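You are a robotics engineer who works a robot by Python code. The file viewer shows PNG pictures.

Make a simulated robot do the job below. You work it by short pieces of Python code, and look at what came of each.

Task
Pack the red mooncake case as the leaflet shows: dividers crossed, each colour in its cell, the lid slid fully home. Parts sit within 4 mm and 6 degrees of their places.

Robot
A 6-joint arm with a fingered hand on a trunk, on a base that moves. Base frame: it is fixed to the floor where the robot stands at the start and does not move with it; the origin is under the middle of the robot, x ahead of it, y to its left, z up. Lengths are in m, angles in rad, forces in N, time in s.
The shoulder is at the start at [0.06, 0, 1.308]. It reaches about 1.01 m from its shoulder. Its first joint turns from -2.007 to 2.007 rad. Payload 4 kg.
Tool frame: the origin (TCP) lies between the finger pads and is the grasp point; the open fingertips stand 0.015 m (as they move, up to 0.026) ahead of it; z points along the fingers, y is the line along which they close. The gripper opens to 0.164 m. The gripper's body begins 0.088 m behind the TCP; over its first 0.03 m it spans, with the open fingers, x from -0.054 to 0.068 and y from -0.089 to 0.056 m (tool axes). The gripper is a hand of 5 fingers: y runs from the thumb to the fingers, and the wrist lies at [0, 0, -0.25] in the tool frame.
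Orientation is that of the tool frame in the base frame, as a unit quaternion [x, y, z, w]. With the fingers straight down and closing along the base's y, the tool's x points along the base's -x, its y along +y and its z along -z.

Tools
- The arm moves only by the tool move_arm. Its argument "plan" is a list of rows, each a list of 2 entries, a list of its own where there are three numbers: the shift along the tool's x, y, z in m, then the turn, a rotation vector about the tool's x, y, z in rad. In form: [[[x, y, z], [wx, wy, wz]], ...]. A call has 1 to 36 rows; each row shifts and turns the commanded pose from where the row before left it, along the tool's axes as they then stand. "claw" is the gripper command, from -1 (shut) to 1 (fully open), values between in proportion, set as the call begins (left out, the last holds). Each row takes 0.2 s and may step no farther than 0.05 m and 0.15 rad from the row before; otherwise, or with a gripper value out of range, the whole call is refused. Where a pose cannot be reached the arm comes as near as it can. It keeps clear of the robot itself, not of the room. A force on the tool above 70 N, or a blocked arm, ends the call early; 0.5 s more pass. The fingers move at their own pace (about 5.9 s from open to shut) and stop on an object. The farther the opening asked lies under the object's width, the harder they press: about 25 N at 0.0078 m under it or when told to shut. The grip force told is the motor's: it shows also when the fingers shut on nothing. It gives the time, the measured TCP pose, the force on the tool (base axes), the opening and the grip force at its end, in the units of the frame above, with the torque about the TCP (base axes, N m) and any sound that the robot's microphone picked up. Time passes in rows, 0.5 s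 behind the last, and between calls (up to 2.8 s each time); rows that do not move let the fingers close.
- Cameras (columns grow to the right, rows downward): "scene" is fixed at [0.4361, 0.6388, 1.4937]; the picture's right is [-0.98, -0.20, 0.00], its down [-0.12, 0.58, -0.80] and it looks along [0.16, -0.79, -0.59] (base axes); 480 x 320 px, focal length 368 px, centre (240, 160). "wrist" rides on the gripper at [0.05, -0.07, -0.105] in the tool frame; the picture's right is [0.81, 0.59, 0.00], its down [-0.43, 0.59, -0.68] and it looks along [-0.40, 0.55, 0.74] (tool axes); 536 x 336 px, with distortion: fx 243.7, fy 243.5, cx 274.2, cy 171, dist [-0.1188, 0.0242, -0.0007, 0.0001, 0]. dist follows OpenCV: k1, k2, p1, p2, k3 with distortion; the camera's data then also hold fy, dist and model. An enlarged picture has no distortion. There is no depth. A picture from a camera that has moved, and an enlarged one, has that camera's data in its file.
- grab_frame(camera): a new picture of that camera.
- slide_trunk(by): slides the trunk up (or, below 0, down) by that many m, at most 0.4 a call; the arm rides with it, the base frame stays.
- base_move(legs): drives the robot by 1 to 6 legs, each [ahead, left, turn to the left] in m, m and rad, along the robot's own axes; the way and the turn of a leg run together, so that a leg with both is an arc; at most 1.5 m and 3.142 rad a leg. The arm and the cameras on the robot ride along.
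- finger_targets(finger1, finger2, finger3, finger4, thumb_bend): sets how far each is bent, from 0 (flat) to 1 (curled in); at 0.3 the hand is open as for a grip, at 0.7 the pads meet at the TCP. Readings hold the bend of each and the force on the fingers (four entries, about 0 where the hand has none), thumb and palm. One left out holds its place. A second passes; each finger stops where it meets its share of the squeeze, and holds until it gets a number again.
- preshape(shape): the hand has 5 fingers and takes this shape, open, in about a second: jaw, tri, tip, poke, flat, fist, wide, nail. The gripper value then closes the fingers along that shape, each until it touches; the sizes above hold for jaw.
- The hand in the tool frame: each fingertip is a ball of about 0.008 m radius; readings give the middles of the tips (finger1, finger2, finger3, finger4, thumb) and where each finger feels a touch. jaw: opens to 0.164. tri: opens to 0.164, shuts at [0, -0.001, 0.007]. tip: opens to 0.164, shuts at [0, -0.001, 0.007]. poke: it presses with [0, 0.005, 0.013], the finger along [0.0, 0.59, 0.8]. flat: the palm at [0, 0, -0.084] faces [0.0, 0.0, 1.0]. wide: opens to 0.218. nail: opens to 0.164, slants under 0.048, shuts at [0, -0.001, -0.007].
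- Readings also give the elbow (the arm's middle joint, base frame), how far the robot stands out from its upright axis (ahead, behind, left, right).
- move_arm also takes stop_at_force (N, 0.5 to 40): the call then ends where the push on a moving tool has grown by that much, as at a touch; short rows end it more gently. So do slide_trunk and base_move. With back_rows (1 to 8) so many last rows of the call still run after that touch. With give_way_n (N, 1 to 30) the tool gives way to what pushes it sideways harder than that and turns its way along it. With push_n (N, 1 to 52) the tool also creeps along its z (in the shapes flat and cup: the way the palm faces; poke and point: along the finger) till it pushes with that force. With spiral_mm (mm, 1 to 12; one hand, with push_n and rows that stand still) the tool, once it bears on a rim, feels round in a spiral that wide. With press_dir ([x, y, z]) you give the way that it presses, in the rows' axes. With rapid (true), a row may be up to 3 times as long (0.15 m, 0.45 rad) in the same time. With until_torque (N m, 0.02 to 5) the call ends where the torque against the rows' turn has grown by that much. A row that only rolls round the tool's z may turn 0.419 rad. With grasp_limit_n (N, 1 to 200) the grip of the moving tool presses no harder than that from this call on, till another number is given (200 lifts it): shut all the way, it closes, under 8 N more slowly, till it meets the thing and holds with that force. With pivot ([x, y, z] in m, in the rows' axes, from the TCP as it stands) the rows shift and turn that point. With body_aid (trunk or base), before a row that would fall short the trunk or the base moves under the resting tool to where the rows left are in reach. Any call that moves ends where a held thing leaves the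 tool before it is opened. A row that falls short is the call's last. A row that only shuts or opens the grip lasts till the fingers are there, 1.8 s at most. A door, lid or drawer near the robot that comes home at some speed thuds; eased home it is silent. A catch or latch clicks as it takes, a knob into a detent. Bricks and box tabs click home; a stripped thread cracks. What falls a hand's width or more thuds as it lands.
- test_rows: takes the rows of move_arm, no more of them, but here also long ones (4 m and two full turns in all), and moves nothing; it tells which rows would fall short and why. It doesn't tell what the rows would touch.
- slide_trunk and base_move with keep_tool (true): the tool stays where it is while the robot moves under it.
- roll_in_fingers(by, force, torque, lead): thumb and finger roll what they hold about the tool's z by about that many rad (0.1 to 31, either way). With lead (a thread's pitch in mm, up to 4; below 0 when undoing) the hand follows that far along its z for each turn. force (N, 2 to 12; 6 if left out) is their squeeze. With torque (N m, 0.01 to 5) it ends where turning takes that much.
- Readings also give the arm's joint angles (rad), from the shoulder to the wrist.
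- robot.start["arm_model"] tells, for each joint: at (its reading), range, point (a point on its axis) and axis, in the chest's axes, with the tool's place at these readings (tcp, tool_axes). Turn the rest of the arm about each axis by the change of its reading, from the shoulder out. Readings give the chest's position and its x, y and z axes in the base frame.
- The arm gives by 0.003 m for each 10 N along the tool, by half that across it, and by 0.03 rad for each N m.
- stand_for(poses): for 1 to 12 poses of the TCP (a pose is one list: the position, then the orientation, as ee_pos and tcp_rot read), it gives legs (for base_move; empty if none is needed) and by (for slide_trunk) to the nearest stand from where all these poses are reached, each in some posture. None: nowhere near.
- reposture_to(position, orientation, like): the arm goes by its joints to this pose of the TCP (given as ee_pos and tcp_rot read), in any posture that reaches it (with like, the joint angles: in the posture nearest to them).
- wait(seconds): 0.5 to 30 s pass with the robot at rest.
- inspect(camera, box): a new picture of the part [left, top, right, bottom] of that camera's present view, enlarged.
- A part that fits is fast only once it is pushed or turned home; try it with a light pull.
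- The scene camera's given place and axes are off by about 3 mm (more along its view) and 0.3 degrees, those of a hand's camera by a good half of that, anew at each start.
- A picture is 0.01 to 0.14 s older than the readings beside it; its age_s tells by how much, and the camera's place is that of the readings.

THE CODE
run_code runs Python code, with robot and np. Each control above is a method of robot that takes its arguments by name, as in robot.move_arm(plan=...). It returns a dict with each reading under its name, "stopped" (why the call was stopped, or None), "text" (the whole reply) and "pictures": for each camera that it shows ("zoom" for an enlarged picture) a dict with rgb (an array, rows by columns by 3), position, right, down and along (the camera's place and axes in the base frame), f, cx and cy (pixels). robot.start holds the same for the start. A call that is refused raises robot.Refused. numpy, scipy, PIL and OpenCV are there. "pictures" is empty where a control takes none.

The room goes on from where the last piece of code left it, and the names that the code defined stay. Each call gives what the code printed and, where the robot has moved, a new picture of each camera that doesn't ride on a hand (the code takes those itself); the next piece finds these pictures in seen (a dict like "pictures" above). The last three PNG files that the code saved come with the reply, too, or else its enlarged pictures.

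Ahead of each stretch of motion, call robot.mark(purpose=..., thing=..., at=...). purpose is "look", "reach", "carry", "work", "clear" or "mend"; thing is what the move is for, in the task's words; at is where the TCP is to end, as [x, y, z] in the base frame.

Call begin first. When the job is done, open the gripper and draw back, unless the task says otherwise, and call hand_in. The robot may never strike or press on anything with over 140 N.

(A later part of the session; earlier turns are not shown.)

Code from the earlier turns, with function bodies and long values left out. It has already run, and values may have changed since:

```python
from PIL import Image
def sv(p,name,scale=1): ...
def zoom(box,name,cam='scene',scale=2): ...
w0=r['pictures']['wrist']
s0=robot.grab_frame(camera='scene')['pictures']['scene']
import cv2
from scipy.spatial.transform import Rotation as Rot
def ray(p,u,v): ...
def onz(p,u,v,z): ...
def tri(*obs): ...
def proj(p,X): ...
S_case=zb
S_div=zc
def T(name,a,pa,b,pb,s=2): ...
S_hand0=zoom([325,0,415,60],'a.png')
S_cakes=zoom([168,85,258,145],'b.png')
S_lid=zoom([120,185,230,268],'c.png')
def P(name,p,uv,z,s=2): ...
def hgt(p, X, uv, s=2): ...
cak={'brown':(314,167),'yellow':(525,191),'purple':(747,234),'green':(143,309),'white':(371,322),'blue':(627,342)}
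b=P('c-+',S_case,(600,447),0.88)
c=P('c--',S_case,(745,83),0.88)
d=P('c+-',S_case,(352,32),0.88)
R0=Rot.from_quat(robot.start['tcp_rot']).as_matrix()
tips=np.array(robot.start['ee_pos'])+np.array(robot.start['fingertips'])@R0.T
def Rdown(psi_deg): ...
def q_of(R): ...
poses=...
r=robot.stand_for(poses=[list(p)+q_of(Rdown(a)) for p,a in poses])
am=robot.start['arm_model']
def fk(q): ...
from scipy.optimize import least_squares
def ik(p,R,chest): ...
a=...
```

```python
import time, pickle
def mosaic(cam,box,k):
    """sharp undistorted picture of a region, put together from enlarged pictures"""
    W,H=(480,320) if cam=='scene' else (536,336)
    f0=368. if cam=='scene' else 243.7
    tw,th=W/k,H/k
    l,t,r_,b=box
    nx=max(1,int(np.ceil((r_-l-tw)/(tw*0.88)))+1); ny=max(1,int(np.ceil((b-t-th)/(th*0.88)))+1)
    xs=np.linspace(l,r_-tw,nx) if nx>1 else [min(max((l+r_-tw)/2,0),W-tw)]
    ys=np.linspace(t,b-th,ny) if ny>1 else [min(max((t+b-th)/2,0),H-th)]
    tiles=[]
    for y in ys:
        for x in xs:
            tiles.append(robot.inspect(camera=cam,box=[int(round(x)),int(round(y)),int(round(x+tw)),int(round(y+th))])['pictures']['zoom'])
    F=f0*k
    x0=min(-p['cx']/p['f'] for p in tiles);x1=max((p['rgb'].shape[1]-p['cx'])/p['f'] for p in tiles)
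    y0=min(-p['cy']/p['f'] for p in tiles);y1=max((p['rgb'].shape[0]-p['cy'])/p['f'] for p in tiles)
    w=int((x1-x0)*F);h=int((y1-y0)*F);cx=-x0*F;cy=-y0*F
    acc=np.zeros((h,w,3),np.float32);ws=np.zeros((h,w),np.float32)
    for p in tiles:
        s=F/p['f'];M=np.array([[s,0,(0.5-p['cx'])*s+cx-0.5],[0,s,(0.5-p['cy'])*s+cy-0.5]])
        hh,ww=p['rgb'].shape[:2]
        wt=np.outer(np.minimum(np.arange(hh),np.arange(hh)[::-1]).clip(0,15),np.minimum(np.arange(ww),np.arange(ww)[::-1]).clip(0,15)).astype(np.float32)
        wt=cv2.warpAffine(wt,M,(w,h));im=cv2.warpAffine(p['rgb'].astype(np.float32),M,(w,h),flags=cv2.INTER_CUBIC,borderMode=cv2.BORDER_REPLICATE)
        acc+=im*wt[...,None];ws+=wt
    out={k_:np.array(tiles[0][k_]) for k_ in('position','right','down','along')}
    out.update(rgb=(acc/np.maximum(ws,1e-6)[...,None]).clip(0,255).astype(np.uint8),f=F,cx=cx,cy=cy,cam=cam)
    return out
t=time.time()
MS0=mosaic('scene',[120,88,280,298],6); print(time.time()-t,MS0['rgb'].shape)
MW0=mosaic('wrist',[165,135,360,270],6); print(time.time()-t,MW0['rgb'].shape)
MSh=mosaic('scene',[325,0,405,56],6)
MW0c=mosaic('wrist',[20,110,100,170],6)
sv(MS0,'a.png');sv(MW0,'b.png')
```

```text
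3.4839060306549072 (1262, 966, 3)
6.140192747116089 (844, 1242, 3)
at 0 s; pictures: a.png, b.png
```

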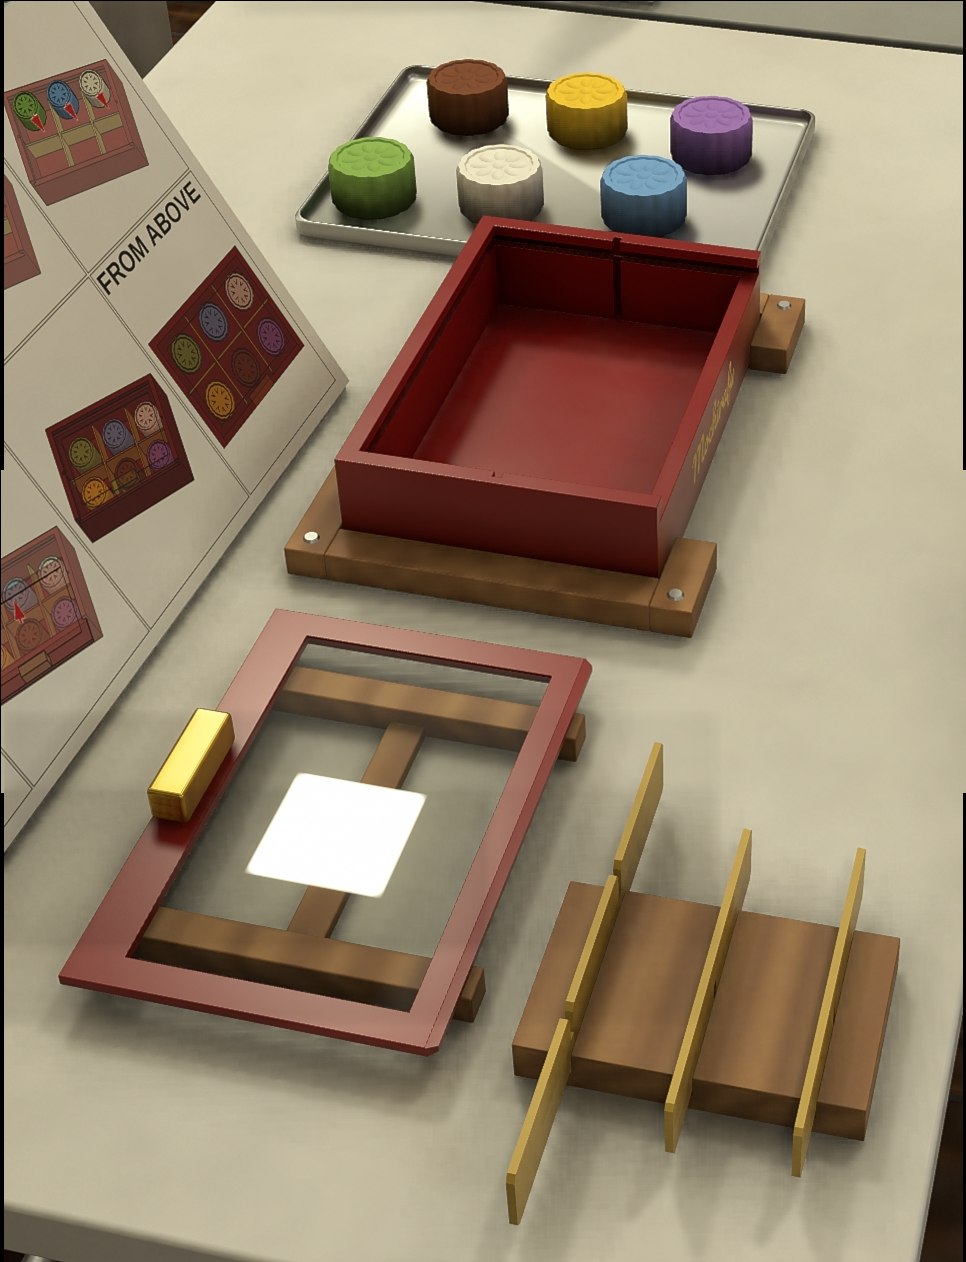

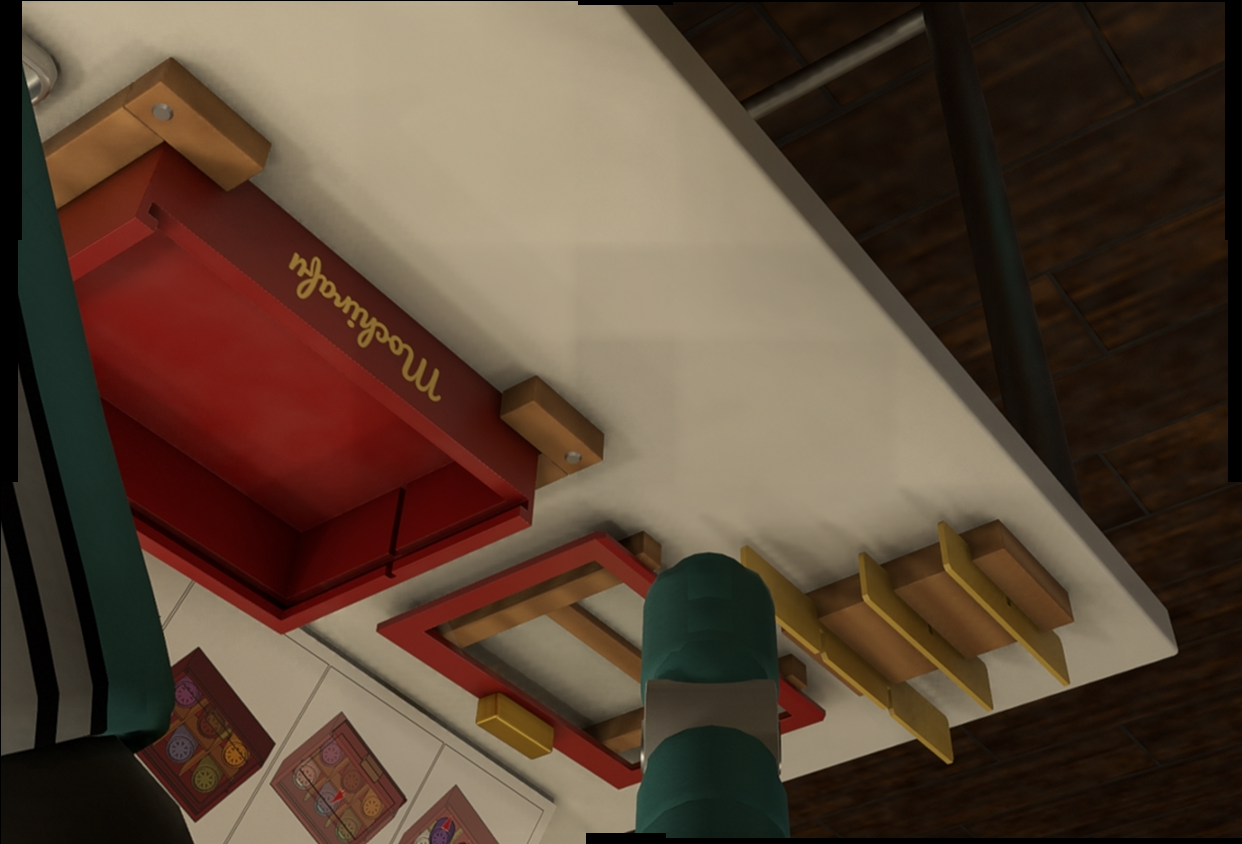

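```python
last=robot.start
def pose(r=None):
    r=r or last; return np.array(r['ee_pos']),Rot.from_quat(r['tcp_rot']).as_matrix()
def yaw(R): return np.degrees(np.arctan2(R[1,1],R[0,1]))
def show(r,full=False):
    p,R=pose(r)
    print('t',r['time'],'p',p,'psi %.2f'%yaw(R),'zax',R[:,2],'F',r['force'],'T',r['ft_torque'],'gap',r['finger_gap'],'ff',r['finger_force'],'stopped',r['stopped'])
    if full: print('  bend',r['bend'],'forces',r['finger forces'],'\n  tips',r['fingertips'],'\n  q',r['joint angles'])
    ex={k:v for k,v in r.items() if k not in robot.start}
    if ex: print('  extra',ex)
def rows_from(poses):
    rows=[]
    for (p0,R0),(p1,R1) in zip(poses[:-1],poses[1:]):
        rows.append([[float(x) for x in R0.T@(p1-p0)],[float(x) for x in Rot.from_matrix(R0.T@R1).as_rotvec()]])
    return rows
def path(p0,R0,pts,R1,step=0.035,rstep=0.12,blend=0.03,turn=None,rspan=(0,1),nmin=2):
    """eased rows along a polyline with rounded corners; the turn runs along the way"""
    P_=[np.array(p0,float)]+[np.array(p,float) for p in pts]
    dense=[P_[0]]
    for i in range(1,len(P_)-1):
        a,b,c=P_[i-1:i+2];la=np.linalg.norm(b-a);lc=np.linalg.norm(c-b)
        s=b+(a-b)/la*min(blend,la*0.5);e=b+(c-b)/lc*min(blend,lc*0.5)
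        dense+=[(1-t)**2*s+2*t*(1-t)*b+t*t*e for t in np.linspace(0,1,12)]
    dense.append(P_[-1]);dense=np.array(dense)
    L=np.r_[0,np.cumsum(np.linalg.norm(np.diff(dense,axis=0),axis=1)+1e-9)]
    rv=Rot.from_matrix(R1@R0.T).as_rotvec()
    if turn is not None and rv[2]*turn<0: rv=rv*(1-2*np.pi/np.linalg.norm(rv))
    s=np.linspace(0,1,2001);fr=np.clip((s-rspan[0])/(rspan[1]-rspan[0]),0,1)
    cost=np.r_[0,np.cumsum(np.maximum(np.diff(s)*L[-1]/step,np.diff(fr)*np.linalg.norm(rv)/rstep))]
    n=max(nmin,int(np.ceil(cost[-1]))+2)
    v=np.minimum(np.minimum(np.arange(1,n+1),np.arange(n,0,-1)),3.);u=np.r_[0,np.cumsum(v)]/v.sum()
    ss=np.interp(u*cost[-1],cost,s)
    out=[(np.array([np.interp(x*L[-1],L,dense[:,k]) for k in range(3)]),Rot.from_rotvec(rv*np.interp(x,s,fr)).as_matrix()@R0) for x in ss]
    return rows_from(out)
def go(pts,R1=None,hold=0,full=False,frm=None,**kw):
    global last
    p0,R0=frm or pose()
    if R1 is None: R1=R0
    pk={k:kw.pop(k) for k in('step','rstep','blend','turn','rspan','nmin') if k in kw}
    rows=path(p0,R0,np.atleast_2d(pts),R1,**pk)+[[[0,0,0],[0,0,0]]]*hold
    last=robot.move_arm(plan=rows,**kw); show(last,full); return last
robot.mark(purpose='reach',thing='long divider',at=[0.591,0.112,0.857])
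last=robot.preshape(shape='tri'); show(last,True)
r=go([0.48,-0.15,1.0],Rdown(22),full=True)
print(r['pictures'].keys())
w1=robot.grab_frame(camera='wrist')['pictures']['wrist']; sv(w1,'a.png',2); r1=last
```

```text
t 0.9 p [ 0.2951 -0.426   1.1518] psi 90.00 zax [-0.002  0.002 -1.   ] F [-0.6, -0.3, -0.4] T [-0.01, -0.01, 0.0] gap 0.1639 ff 0.0 stopped None
  bend [0.08, 0.3, 0.3, 0.08, 0.21] forces [0.0, 0.0, 0.1, 0.0, 0.0, 0.1] 
  tips [[0.1101, -0.0364, -0.0086], [0.0532, 0.073, 0.0069], [-0.0539, 0.0738, 0.0071], [-0.11, -0.0356, -0.0081], [-0.0004, -0.0893, 0.0077]] 
  q [1.065, 0.326, 0.0, 1.934, 0.0, 0.881, -2.635]
t 4.6 p [ 0.4803 -0.1518  1.0014] psi 21.92 zax [-0.0005  0.0028 -1.    ] F [-1.0, 0.6, -0.1] T [0.0, -0.01, 0.03] gap 0.1639 ff 0.0 stopped None
  bend [0.0, 0.3, 0.3, 0.0, 0.3] forces [0.0, 0.0, 0.1, 0.0, 0.1, 0.0] 
  tips [[0.1136, -0.0358, -0.0107], [0.0532, 0.073, 0.0069], [-0.0539, 0.0738, 0.0071], [-0.1135, -0.0359, -0.0112], [-0.0004, -0.0893, 0.0077]] 
  q [0.347, 0.552, 0.0, 2.093, 0.003, 0.497, -0.735]
  extra {"joints allow a turn about the tool's z of": [3.665, -2.269]}
dict_keys([])
at 5 s; pictures: scene, a.png
```

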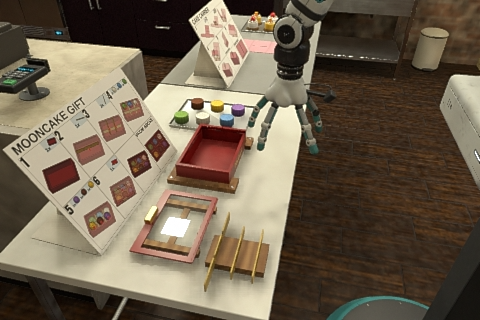

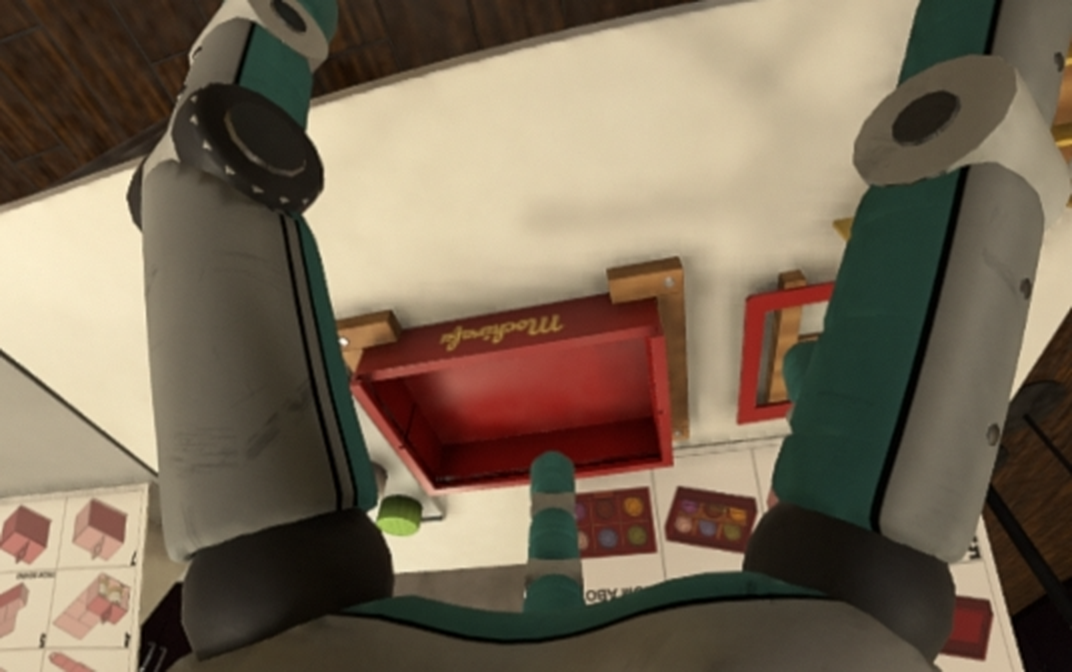

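```python
MW1=mosaic('wrist',[165,120,420,282],5); print(MW1['rgb'].shape)
sv(MW1,'a.png')
MS1=mosaic('scene',[240,70,345,160],6); sv(MS1,'b.png',1.5)
print(last['text'])
def camrel(m,r):
    p,R=pose(r); Rc=np.stack([m['right'],m['down'],m['along']],1); return R.T@(m['position']-p),R.T@Rc
print(camrel(MW0,robot.start));print(camrel(MW1,r1))
```

```text
(865, 1378, 3)
time: 4.6
ee_pos: [0.4803, -0.1518, 1.0014]
tcp_rot: [0.56, 0.829, 0.001, -0.001]
force: [-1.0, 0.6, -0.1]
ft_torque: [0.0, -0.01, 0.03]
finger_gap: 0.1639
finger_force: 0.0
shape: tri
bend: [0.0, 0.3, 0.3, 0.0, 0.3]
finger forces: [0.0, 0.0, 0.1, 0.0, 0.1, 0.0]
fingertips: [[0.1136, -0.0358, -0.0107], [0.0532, 0.073, 0.0069], [-0.0539, 0.0738, 0.0071], [-0.1135, -0.0359, -0.0112], [-0.0004, -0.0893, 0.0077]]
joint angles: [0.347, 0.552, 0.0, 2.093, 0.003, 0.497, -0.735]
elbow: [0.2657, -0.0739, 1.5867]
joints allow a turn about the tool's z of: [3.665, -2.269]
trunk travel left (down, up): [-0.836, 0.154]
robot x, y, heading: [-0.0006, -0.0027, 0.001]
stands out: [0.578, 0.308, 0.308, 0.308]
chest position: [0.0027, 0.0002, 1.3076]
chest axes: [[1.0, 0.0, -0.0013], [0.0, 1.0, -0.0002], [0.0013, 0.0002, 1.0]]
(array([ 0.0494, -0.07  , -0.1044]), array([[ 0.809 , -0.4316, -0.399 ],
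       [ 0.5878,  0.596 ,  0.547 ],
       [ 0.0017, -0.6771,  0.7359]]))
(array([ 0.052 , -0.0701, -0.1027]), array([[ 0.8103, -0.4292, -0.399 ],
       [ 0.586 ,  0.5966,  0.5483],
       [ 0.0028, -0.6782,  0.735 ]]))
at 5 s; pictures: a.png, b.png
```

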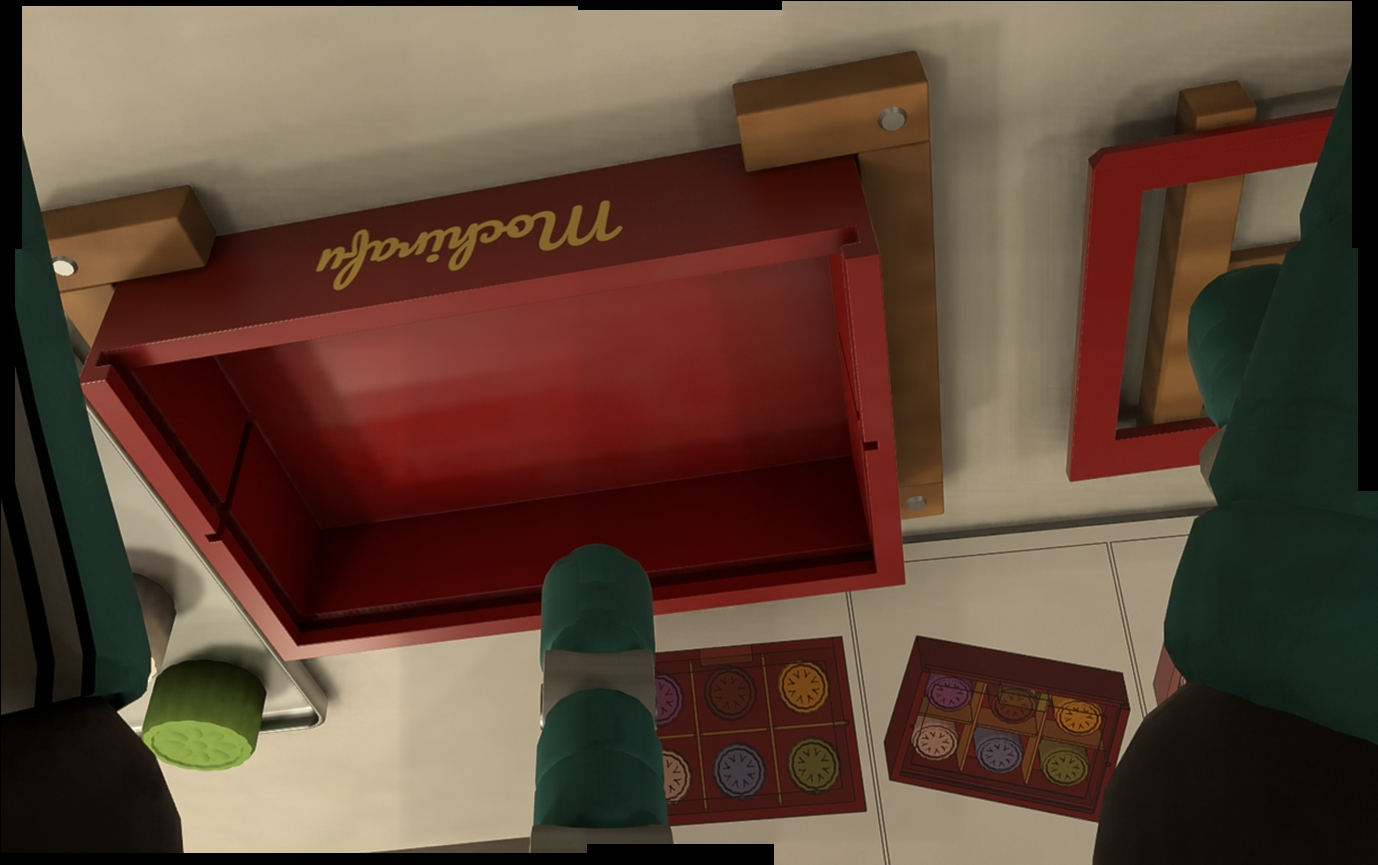

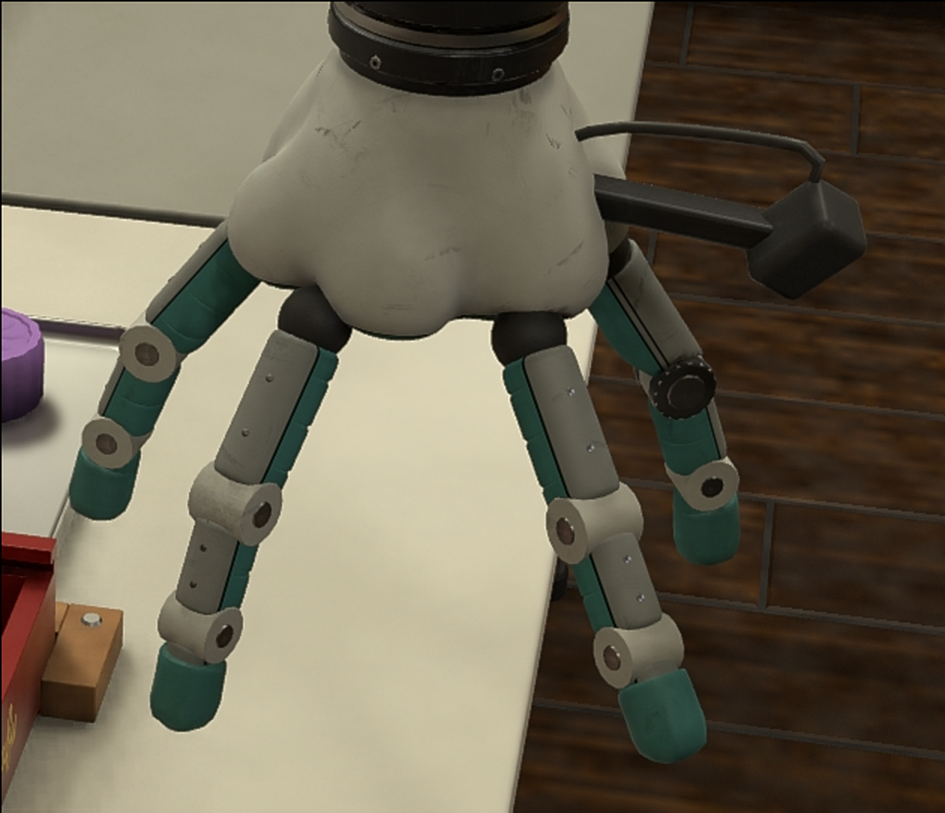

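```python
from scipy.ndimage import map_coordinates, gaussian_filter1d
PAR={};PRI={}
def par(n,v,sig=None):
    PAR[n]=float(v)
    if sig is not None: PRI[n]=(float(v),sig)
for c,(sp,sr) in dict(scene=(0.004,0.005),wrist=(0.0018,0.003)).items():
    for i in range(3): par(f'{c}_t{i}',0,sp); par(f'{c}_r{i}',0,sr)
VIEWS={}
def addview(n,m):
    Rc=np.stack([m['right'],m['down'],m['along']],1);U,_,Vt=np.linalg.svd(Rc)
    VIEWS[n]=dict(m,Rc=U@Vt)
    if m['cam']=='wrist':
        for i in range(3): par(f'{n}_t{i}',0,0.0007); par(f'{n}_r{i}',0,0.001)
def vec(Q,n): return np.array([Q[n+'0'],Q[n+'1'],Q[n+'2']])
def cam(n,Q=None):
    Q=Q or PAR;v=VIEWS[n];c=v['cam'];t=vec(Q,c+'_t');r=vec(Q,c+'_r')
    if c=='wrist': t=t+vec(Q,n+'_t');r=r+vec(Q,n+'_r')
    R=v['Rc']@Rot.from_rotvec(r).as_matrix()
    return dict(position=v['position']+v['Rc']@t,right=R[:,0],down=R[:,1],along=R[:,2],f=v['f'],cx=v['cx'],cy=v['cy'],rgb=v['rgb'])
def Rz(a): c,s=np.cos(a),np.sin(a); return np.array([[c,-s,0],[s,c,0],[0,0,1]])
for n,v in dict(c_x=0.692,c_y=-0.226,c_yaw=-0.024,c_a=0.0765,c_b=0.111,c_w=0.010,c_zt=0.88,c_zf=0.870,c_zg=0.876,c_gd=0.005,c_zfl=0.829,z0=0.821,c_sw=0.002,c_sd=0.004).items(): par(n,v,0.02)
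def case_edges(Q):
    a,b,w,zt,zf,zg,gd,zfl,z0,sw,sd=[Q[k] for k in('c_a','c_b','c_w','c_zt','c_zf','c_zg','c_gd','c_zfl','z0','c_sw','c_sd')]
    ai,bi=a-w,b-w
    E={'back_o':[(a,-b,zt),(a,b,zt)],'back_i':[(ai,-bi,zt),(ai,bi,zt)],'front_o':[(-a,-bi,zf),(-a,bi,zf)],'front_i':[(-ai,-bi,zf),(-ai,bi,zf)],
       'front_bot':[(-a,-0.06,z0),(-a,0.06,z0)],'floor_back':[(ai,-bi,zfl),(ai,bi,zfl)]}
    for s,n in((1,'P'),(-1,'M')):
        E['side_o'+n]=[(-a,s*b,zt),(a,s*b,zt)];E['side_i'+n]=[(-a,s*bi,zt),(ai,s*bi,zt)]
        E['vf'+n]=[(-a,s*b,z0+0.022),(-a,s*b,zt)];E['vb'+n]=[(a,s*b,z0+0.022),(a,s*b,zt)]
        E['floor'+n]=[(-ai,s*bi,zfl),(ai,s*bi,zfl)]
        E['slotf'+n]=[(-sw,s*bi,zfl),(-sw,s*bi,zf)];E['slotb'+n]=[(sw,s*bi,zfl),(sw,s*bi,zf)]
        E['gtop'+n]=[(-a+0.01,s*bi,zg),(ai,s*bi,zg)];E['gbot'+n]=[(-ai,s*bi,zf),(ai,s*bi,zf)]
        E['stf'+n]=[(-sw,s*bi,zt),(-sw,s*(bi+sd),zt)];E['stb'+n]=[(sw,s*bi,zt),(sw,s*(bi+sd),zt)];E['ste'+n]=[(-sw,s*(bi+sd),zt),(sw,s*(bi+sd),zt)]
        E['gend'+n]=[(-a,s*(bi+gd),zf),(-a,s*(bi+gd),zg)]
    R=Rz(Q['c_yaw']);o=np.array([Q['c_x'],Q['c_y'],0])
    return {k:np.array(v)@R.T+o for k,v in E.items()}
MOD={'case':case_edges}
PTS={};EOBS={}
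def addpt(n,**obs):
    PTS.setdefault(n,{}).update(obs)
    if 'p_'+n+'0' not in PAR:
        X,_=tri(*[(cam(v),*uv) for v,uv in PTS[n].items()])
        for i in range(3): par(f'p_{n}{i}',X[i])
def resid(Q,views=None,detail=False):
    C={n:cam(n,Q) for n in (views or VIEWS)};out={};Ec={}
    for n,o in PTS.items():
        for v,uv in o.items():
            if v in C: out[('pt',n,v)]=(proj(C[v],vec(Q,'p_'+n))[0]-uv)/1.0
    for (v,m,e),uv in EOBS.items():
        if v not in C: continue
        if m not in Ec: Ec[m]=MOD[m](Q)
        a,b=proj(C[v],Ec[m][e]);d=(b-a)/np.linalg.norm(b-a)
        out[(v,m,e)]=((uv-a)@np.array([-d[1],d[0]]))*(1 if detail else 1/(0.4*np.sqrt(max(len(uv),4)/2)))
    return out
def solve(free=None,views=None):
    names=[k for k in PAR if free is None or free(k)]
    def f(x):
        Q=dict(PAR);Q.update(zip(names,x))
        return np.concatenate(list(resid(Q,views).values())+[np.array([(Q[k]-PRI[k][0])/PRI[k][1] for k in names if k in PRI])])
    s=least_squares(f,[PAR[k] for k in names],x_scale=1e-3,loss='soft_l1',f_scale=2.0,max_nfev=30)
    PAR.update(zip(names,map(float,s.x)));print('cost',round(s.cost,1),'n',len(s.fun))
    global SIG
    SIG=dict(zip(names,np.sqrt(np.diag(np.linalg.pinv(s.jac.T@s.jac)))))
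def pp(*pre): print('  '.join(f'{k}={PAR[k]:.4f}'+(f'({SIG[k]*1e3:.1f})' if k in SIG else '') for k in PAR if k.startswith(pre)))
def findedges(v,m,names,rad=5,thr=2.0,tol=0.7):
    c=cam(v);E=MOD[m](PAR);im=c['rgb'].astype(np.float32)
    for e in names:
        rng=(0.04,0.96)
        if isinstance(e,tuple): e,rng=e[0],e[1:]
        A,B=E[e];a,b=proj(c,E[e]);L=np.linalg.norm(b-a);d=(b-a)/L;nrm=np.array([-d[1],d[0]])
        ts=np.concatenate([np.linspace(r0,r1,int(np.clip(L*(r1-r0)/5,3,50))) for r0,r1 in zip(rng[::2],rng[1::2])])
        q=proj(c,A+ts[:,None]*(B-A));offs=np.arange(-rad-3,rad+3.01,0.25);got=[]
        for x in q:
            if not(rad+8<x[0]<im.shape[1]-rad-8 and rad+8<x[1]<im.shape[0]-rad-8): continue
            g=x[None,None]+offs[:,None,None]*nrm+np.arange(-2,3)[None,:,None]*d-0.5
            pr=np.stack([map_coordinates(im[...,k],[g[...,1],g[...,0]],order=1).mean(1) for k in range(3)],1)
            gr=np.linalg.norm(gaussian_filter1d(pr,3,axis=0,order=1),axis=1)*4;gr[:12]=0;gr[-12:]=0
            i=gr.argmax()
            if gr[i]<thr or i<=12 or i>=len(offs)-13: continue
            o=offs[i]+0.25*0.5*(gr[i-1]-gr[i+1])/(gr[i-1]-2*gr[i]+gr[i+1]-1e-9);got.append([(x-a)@d,o,*(x+o*nrm)])
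        EOBS.pop((v,m,e),None)
        if len(got)<3: print('  none:',v,m,e);continue
        G=np.array(got);best=None;rs=np.random.RandomState(0)
        for _ in range(150):
            i,j=rs.choice(len(G),2,replace=False);k=(G[j,1]-G[i,1])/(G[j,0]-G[i,0])
            inl=np.abs(G[:,1]-G[i,1]-k*(G[:,0]-G[i,0]))<tol
            if best is None or inl.sum()>best.sum(): best=inl
        if best.sum()>=max(3,0.35*len(G)): EOBS[(v,m,e)]=G[best,2:]
        else: print('  weak:',v,m,e)
def report(views=None,lim=0.7):
    for k,r in resid(PAR,views,True).items():
        if np.sqrt(np.mean(r**2))>(lim if k[0]!='pt' else 1.5): print('  ',k,len(r),'mean %.2f rms %.2f'%(r.mean(),np.sqrt(np.mean(r**2))))
def overlay(v,mods,name,box=None,k=1,gamma=1.0,obs=True,pts=None):
    c=cam(v) if isinstance(v,str) else v;im=c['rgb'];l,t,r_,b=box or(0,0,im.shape[1],im.shape[0])
    im=(255*(im[t:b,l:r_]/255.)**gamma).astype(np.uint8)
    im=cv2.resize(im,None,fx=k,fy=k,interpolation=cv2.INTER_CUBIC)
    tf=lambda q:tuple(int(x) for x in np.round(((np.array(q)-[l,t])*k-0.5)*16))
    for m in mods:
        for e,AB in MOD[m](PAR).items():
            a,b_=proj(c,AB);cv2.line(im,tf(a),tf(b_),(0,255,255),1,cv2.LINE_AA,4)
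    if obs and isinstance(v,str):
        for (vv,m,e),uv in EOBS.items():
            if vv==v and m in mods:
                for x in uv: cv2.circle(im,tf(x),24,(0,255,0),-1,cv2.LINE_AA,4)
    if pts is not None:
        for x in proj(c,pts): cv2.circle(im,tf(x),48,(255,0,255),1,cv2.LINE_AA,4)
    Image.fromarray(im).save(name)
addview('S0',MS0);addview('W0',MW0);addview('W1',MW1)
addpt('cmp',S0=(658,508),W0=(531,524),W1=(878,253));addpt('cpp',S0=(335,459),W0=(283,633),W1=(905,583))
addpt('cpm',S0=(483,216),W1=(286,660));addpt('cmm',S0=(760,252),W0=(137,219),W1=(81,384))
addpt('scn',S0=(675.5,594),W0=(573,457.5),W1=(892.5,119.5));addpt('scf',S0=(784,304),W0=(162,112.5),W1=(64,267));addpt('scb',S0=(311.5,536.5),W1=(916,503))
addpt('lpm',S0=(276,609),W0=(377,630),W1=(1072,481))
addpt('rmp',S0=(868,1112),W0=(1073,622));addpt('rmm',S0=(900,938),W0=(1004,547))
solve();report();pp('scene','wrist');pp('W');pp('p_')
```

```text
cost 5.7 n 90
scene_t0=-0.0003(2.9)  scene_r0=-0.0044(2.9)  scene_t1=0.0041(3.4)  scene_r1=0.0030(2.6)  scene_t2=-0.0001(3.4)  scene_r2=-0.0038(3.1)  wrist_t0=0.0000(1.2)  wrist_r0=-0.0007(2.0)  wrist_t1=0.0013(1.6)  wrist_r1=0.0026(2.1)  wrist_t2=0.0003(1.5)  wrist_r2=0.0009(2.3)
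W0_t0=0.0001(0.7)  W0_r0=0.0001(0.9)  W0_t1=0.0000(0.7)  W0_r1=0.0004(1.0)  W0_t2=0.0000(0.7)  W0_r2=-0.0004(0.9)  W1_t0=-0.0001(0.7)  W1_r0=-0.0002(1.0)  W1_t1=0.0002(0.7)  W1_r1=-0.0001(1.0)  W1_t2=0.0000(0.7)  W1_r2=0.0005(1.0)
p_cmp0=0.6150(1.2)  p_cmp1=-0.1079(1.3)  p_cmp2=0.8759(2.3)  p_cpp0=0.7670(1.4)  p_cpp1=-0.1115(1.4)  p_cpp2=0.8765(2.4)  p_cpm0=0.7621(1.5)  p_cpm1=-0.3323(1.4)  p_cpm2=0.8767(2.5)  p_cmm0=0.6103(1.1)  p_cmm1=-0.3282(1.1)  p_cmm2=0.8762(2.3)  p_scn0=0.6044(1.2)  p_scn1=-0.0962(1.3)  p_scn2=0.8369(2.4)  p_scf0=0.5986(1.1)  p_scf1=-0.3403(1.1)  p_scf2=0.8370(2.4)  p_scb0=0.7790(1.5)  p_scb1=-0.1009(1.4)  p_scb2=0.8372(2.5)  p_lpm0=0.7758(1.5)  p_lpm1=-0.0469(1.5)  p_lpm2=0.8395(2.5)  p_rmp0=0.4786(1.6)  p_rmp1=0.1616(2.0)  p_rmp2=0.8381(2.6)  p_rmm0=0.4777(1.5)  p_rmm1=0.0816(1.8)  p_rmm2=0.8377(2.5)
at 5 s; pictures: none, as the robot has not moved
```

```python
PAR.update(c_x=0.6886,c_y=-0.22,c_yaw=-0.023,c_a=0.076,c_b=0.1103,c_zt=0.8763,c_zf=0.866,c_zg=0.872,c_zfl=0.826,z0=0.818)
overlay('W1',['case'],'a.png',box=(60,120,960,680),k=1.5,gamma=0.6)
overlay('W1',[],'b.png',box=(790,200,930,480),k=4,gamma=0.6)
overlay('W1',[],'c.png',box=(60,320,300,580),k=4,gamma=0.6)
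```

```text
at 5 s; pictures: a.png, b.png, c.png
```

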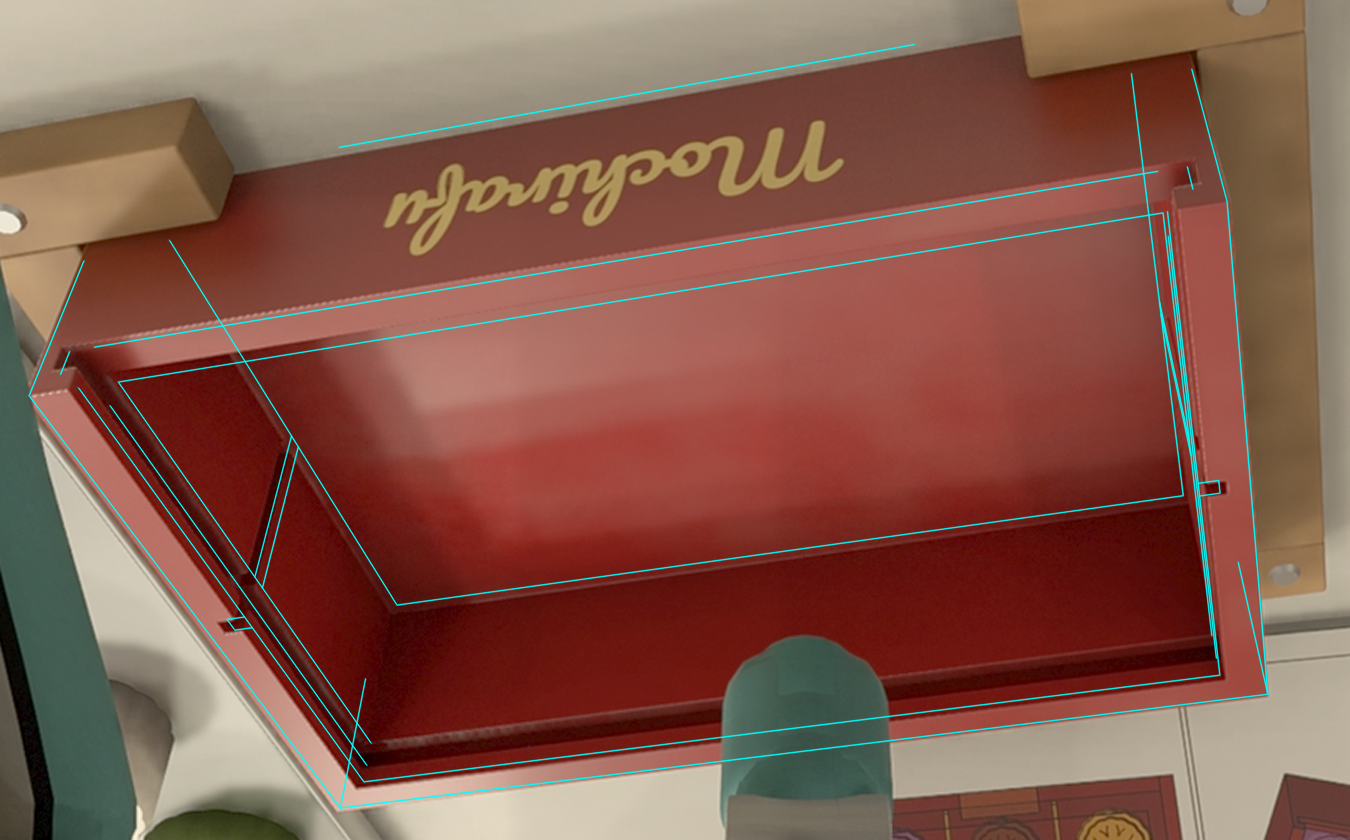

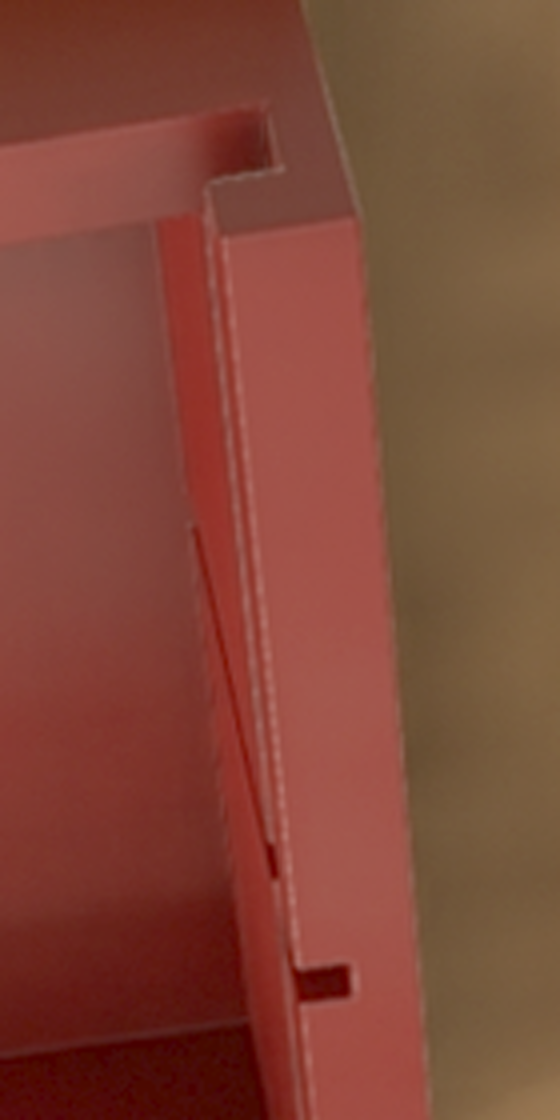

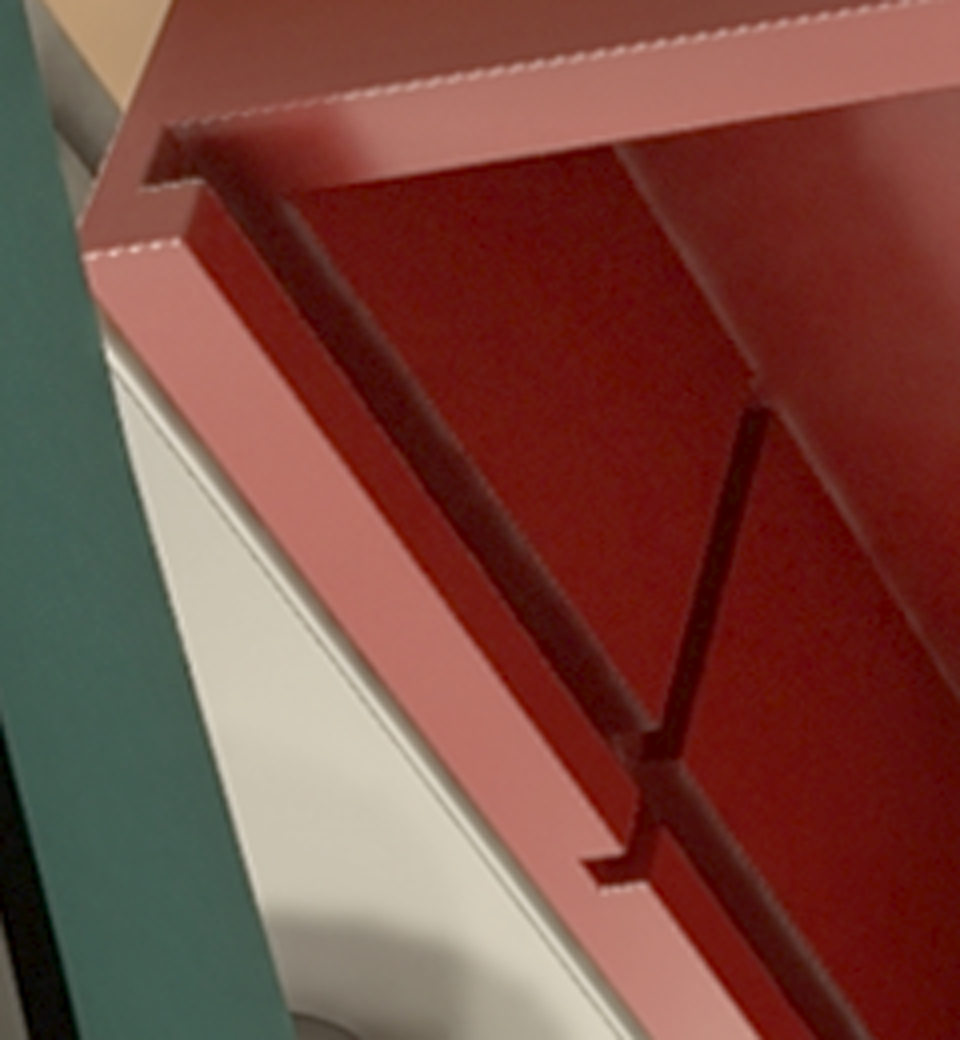

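```python
MPT={}
_resid0=resid
def resid(Q,views=None,detail=False):
    out=_resid0(Q,views,detail);C={};Ec={}
    for (v,m,e,i),uv in MPT.items():
        if views and v not in views: continue
        if v not in C: C[v]=cam(v,Q)
        if m not in Ec: Ec[m]=MOD[m](Q)
        out[('pt',v,m,e,i)]=(proj(C[v],Ec[m][e][i])[0]-uv)/(1 if detail else 0.7)
    return out
def mp(v,m,o,k,**kw):
    for n,uv in kw.items(): MPT[(v,m,n[:-1],int(n[-1]))]=np.array(uv)/k+o
mp('W1','case',(790,200),4,stfP0=(295,969),stfP1=(350,963),stbP1=(353,997),stbP0=(300,1002),gendP0=(267,106),gendP1=(282,171),side_iP0=(223,237))
mp('W1','case',(60,320),4,stfM0=(623,852),stfM1=(578,860),stbM1=(600,888),stbM0=(647,881),gendM0=(166,126),gendM1=(139,187),side_iM0=(182,241))
PAR.update(c_w=0.009,z0=0.8205,c_zf=0.8655,c_zfl=0.8265,c_sd=0.0045)
for rad in (4,2.5):
    findedges('W1','case',['back_o','back_i','front_o',('front_i',0.02,0.2),'front_bot','side_oP','side_oM','side_iM','vfP','vfM'],rad)
    findedges('W0','case',[('back_o',0.62,0.98),('back_i',0.65,0.98),'front_o','front_bot','side_oP','side_iP',('side_oM',0.02,0.28),'vfP'],rad)
    findedges('S0','case',['back_o','back_i','front_i','front_bot','side_oP','side_oM','side_iM','vbP','vfP'],rad)
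    solve()
report();pp('c_','z0');pp('scene','wrist')
overlay('S0',[],'a.png',box=(490,980,720,1240),k=4)
overlay('S0',[],'b.png',box=(590,730,890,960),k=4)
overlay('W0',[],'c.png',box=(800,500,1100,780),k=4)
```

```text
cost 24.5 n 1083
cost 25.3 n 1101
c_x=0.6883(1.1)  c_y=-0.2210(1.0)  c_yaw=-0.0245(2.4)  c_a=0.0764(0.2)  c_b=0.1109(0.3)  c_w=0.0087(0.1)  c_zt=0.8755(2.1)  c_zf=0.8635(2.1)  c_zg=0.8699(2.1)  c_gd=0.0049(0.1)  c_zfl=0.8290(20.0)  z0=0.8200(2.2)  c_sw=0.0020(0.1)  c_sd=0.0039(0.1)
scene_t0=-0.0018(2.6)  scene_r0=-0.0050(1.1)  scene_t1=0.0035(2.3)  scene_r1=0.0050(2.1)  scene_t2=-0.0012(3.2)  scene_r2=-0.0057(2.0)  wrist_t0=-0.0012(1.1)  wrist_r0=0.0014(1.0)  wrist_t1=0.0013(1.5)  wrist_r1=0.0044(1.8)  wrist_t2=0.0004(1.4)  wrist_r2=0.0019(1.8)
at 5 s; pictures: a.png, b.png, c.png
```

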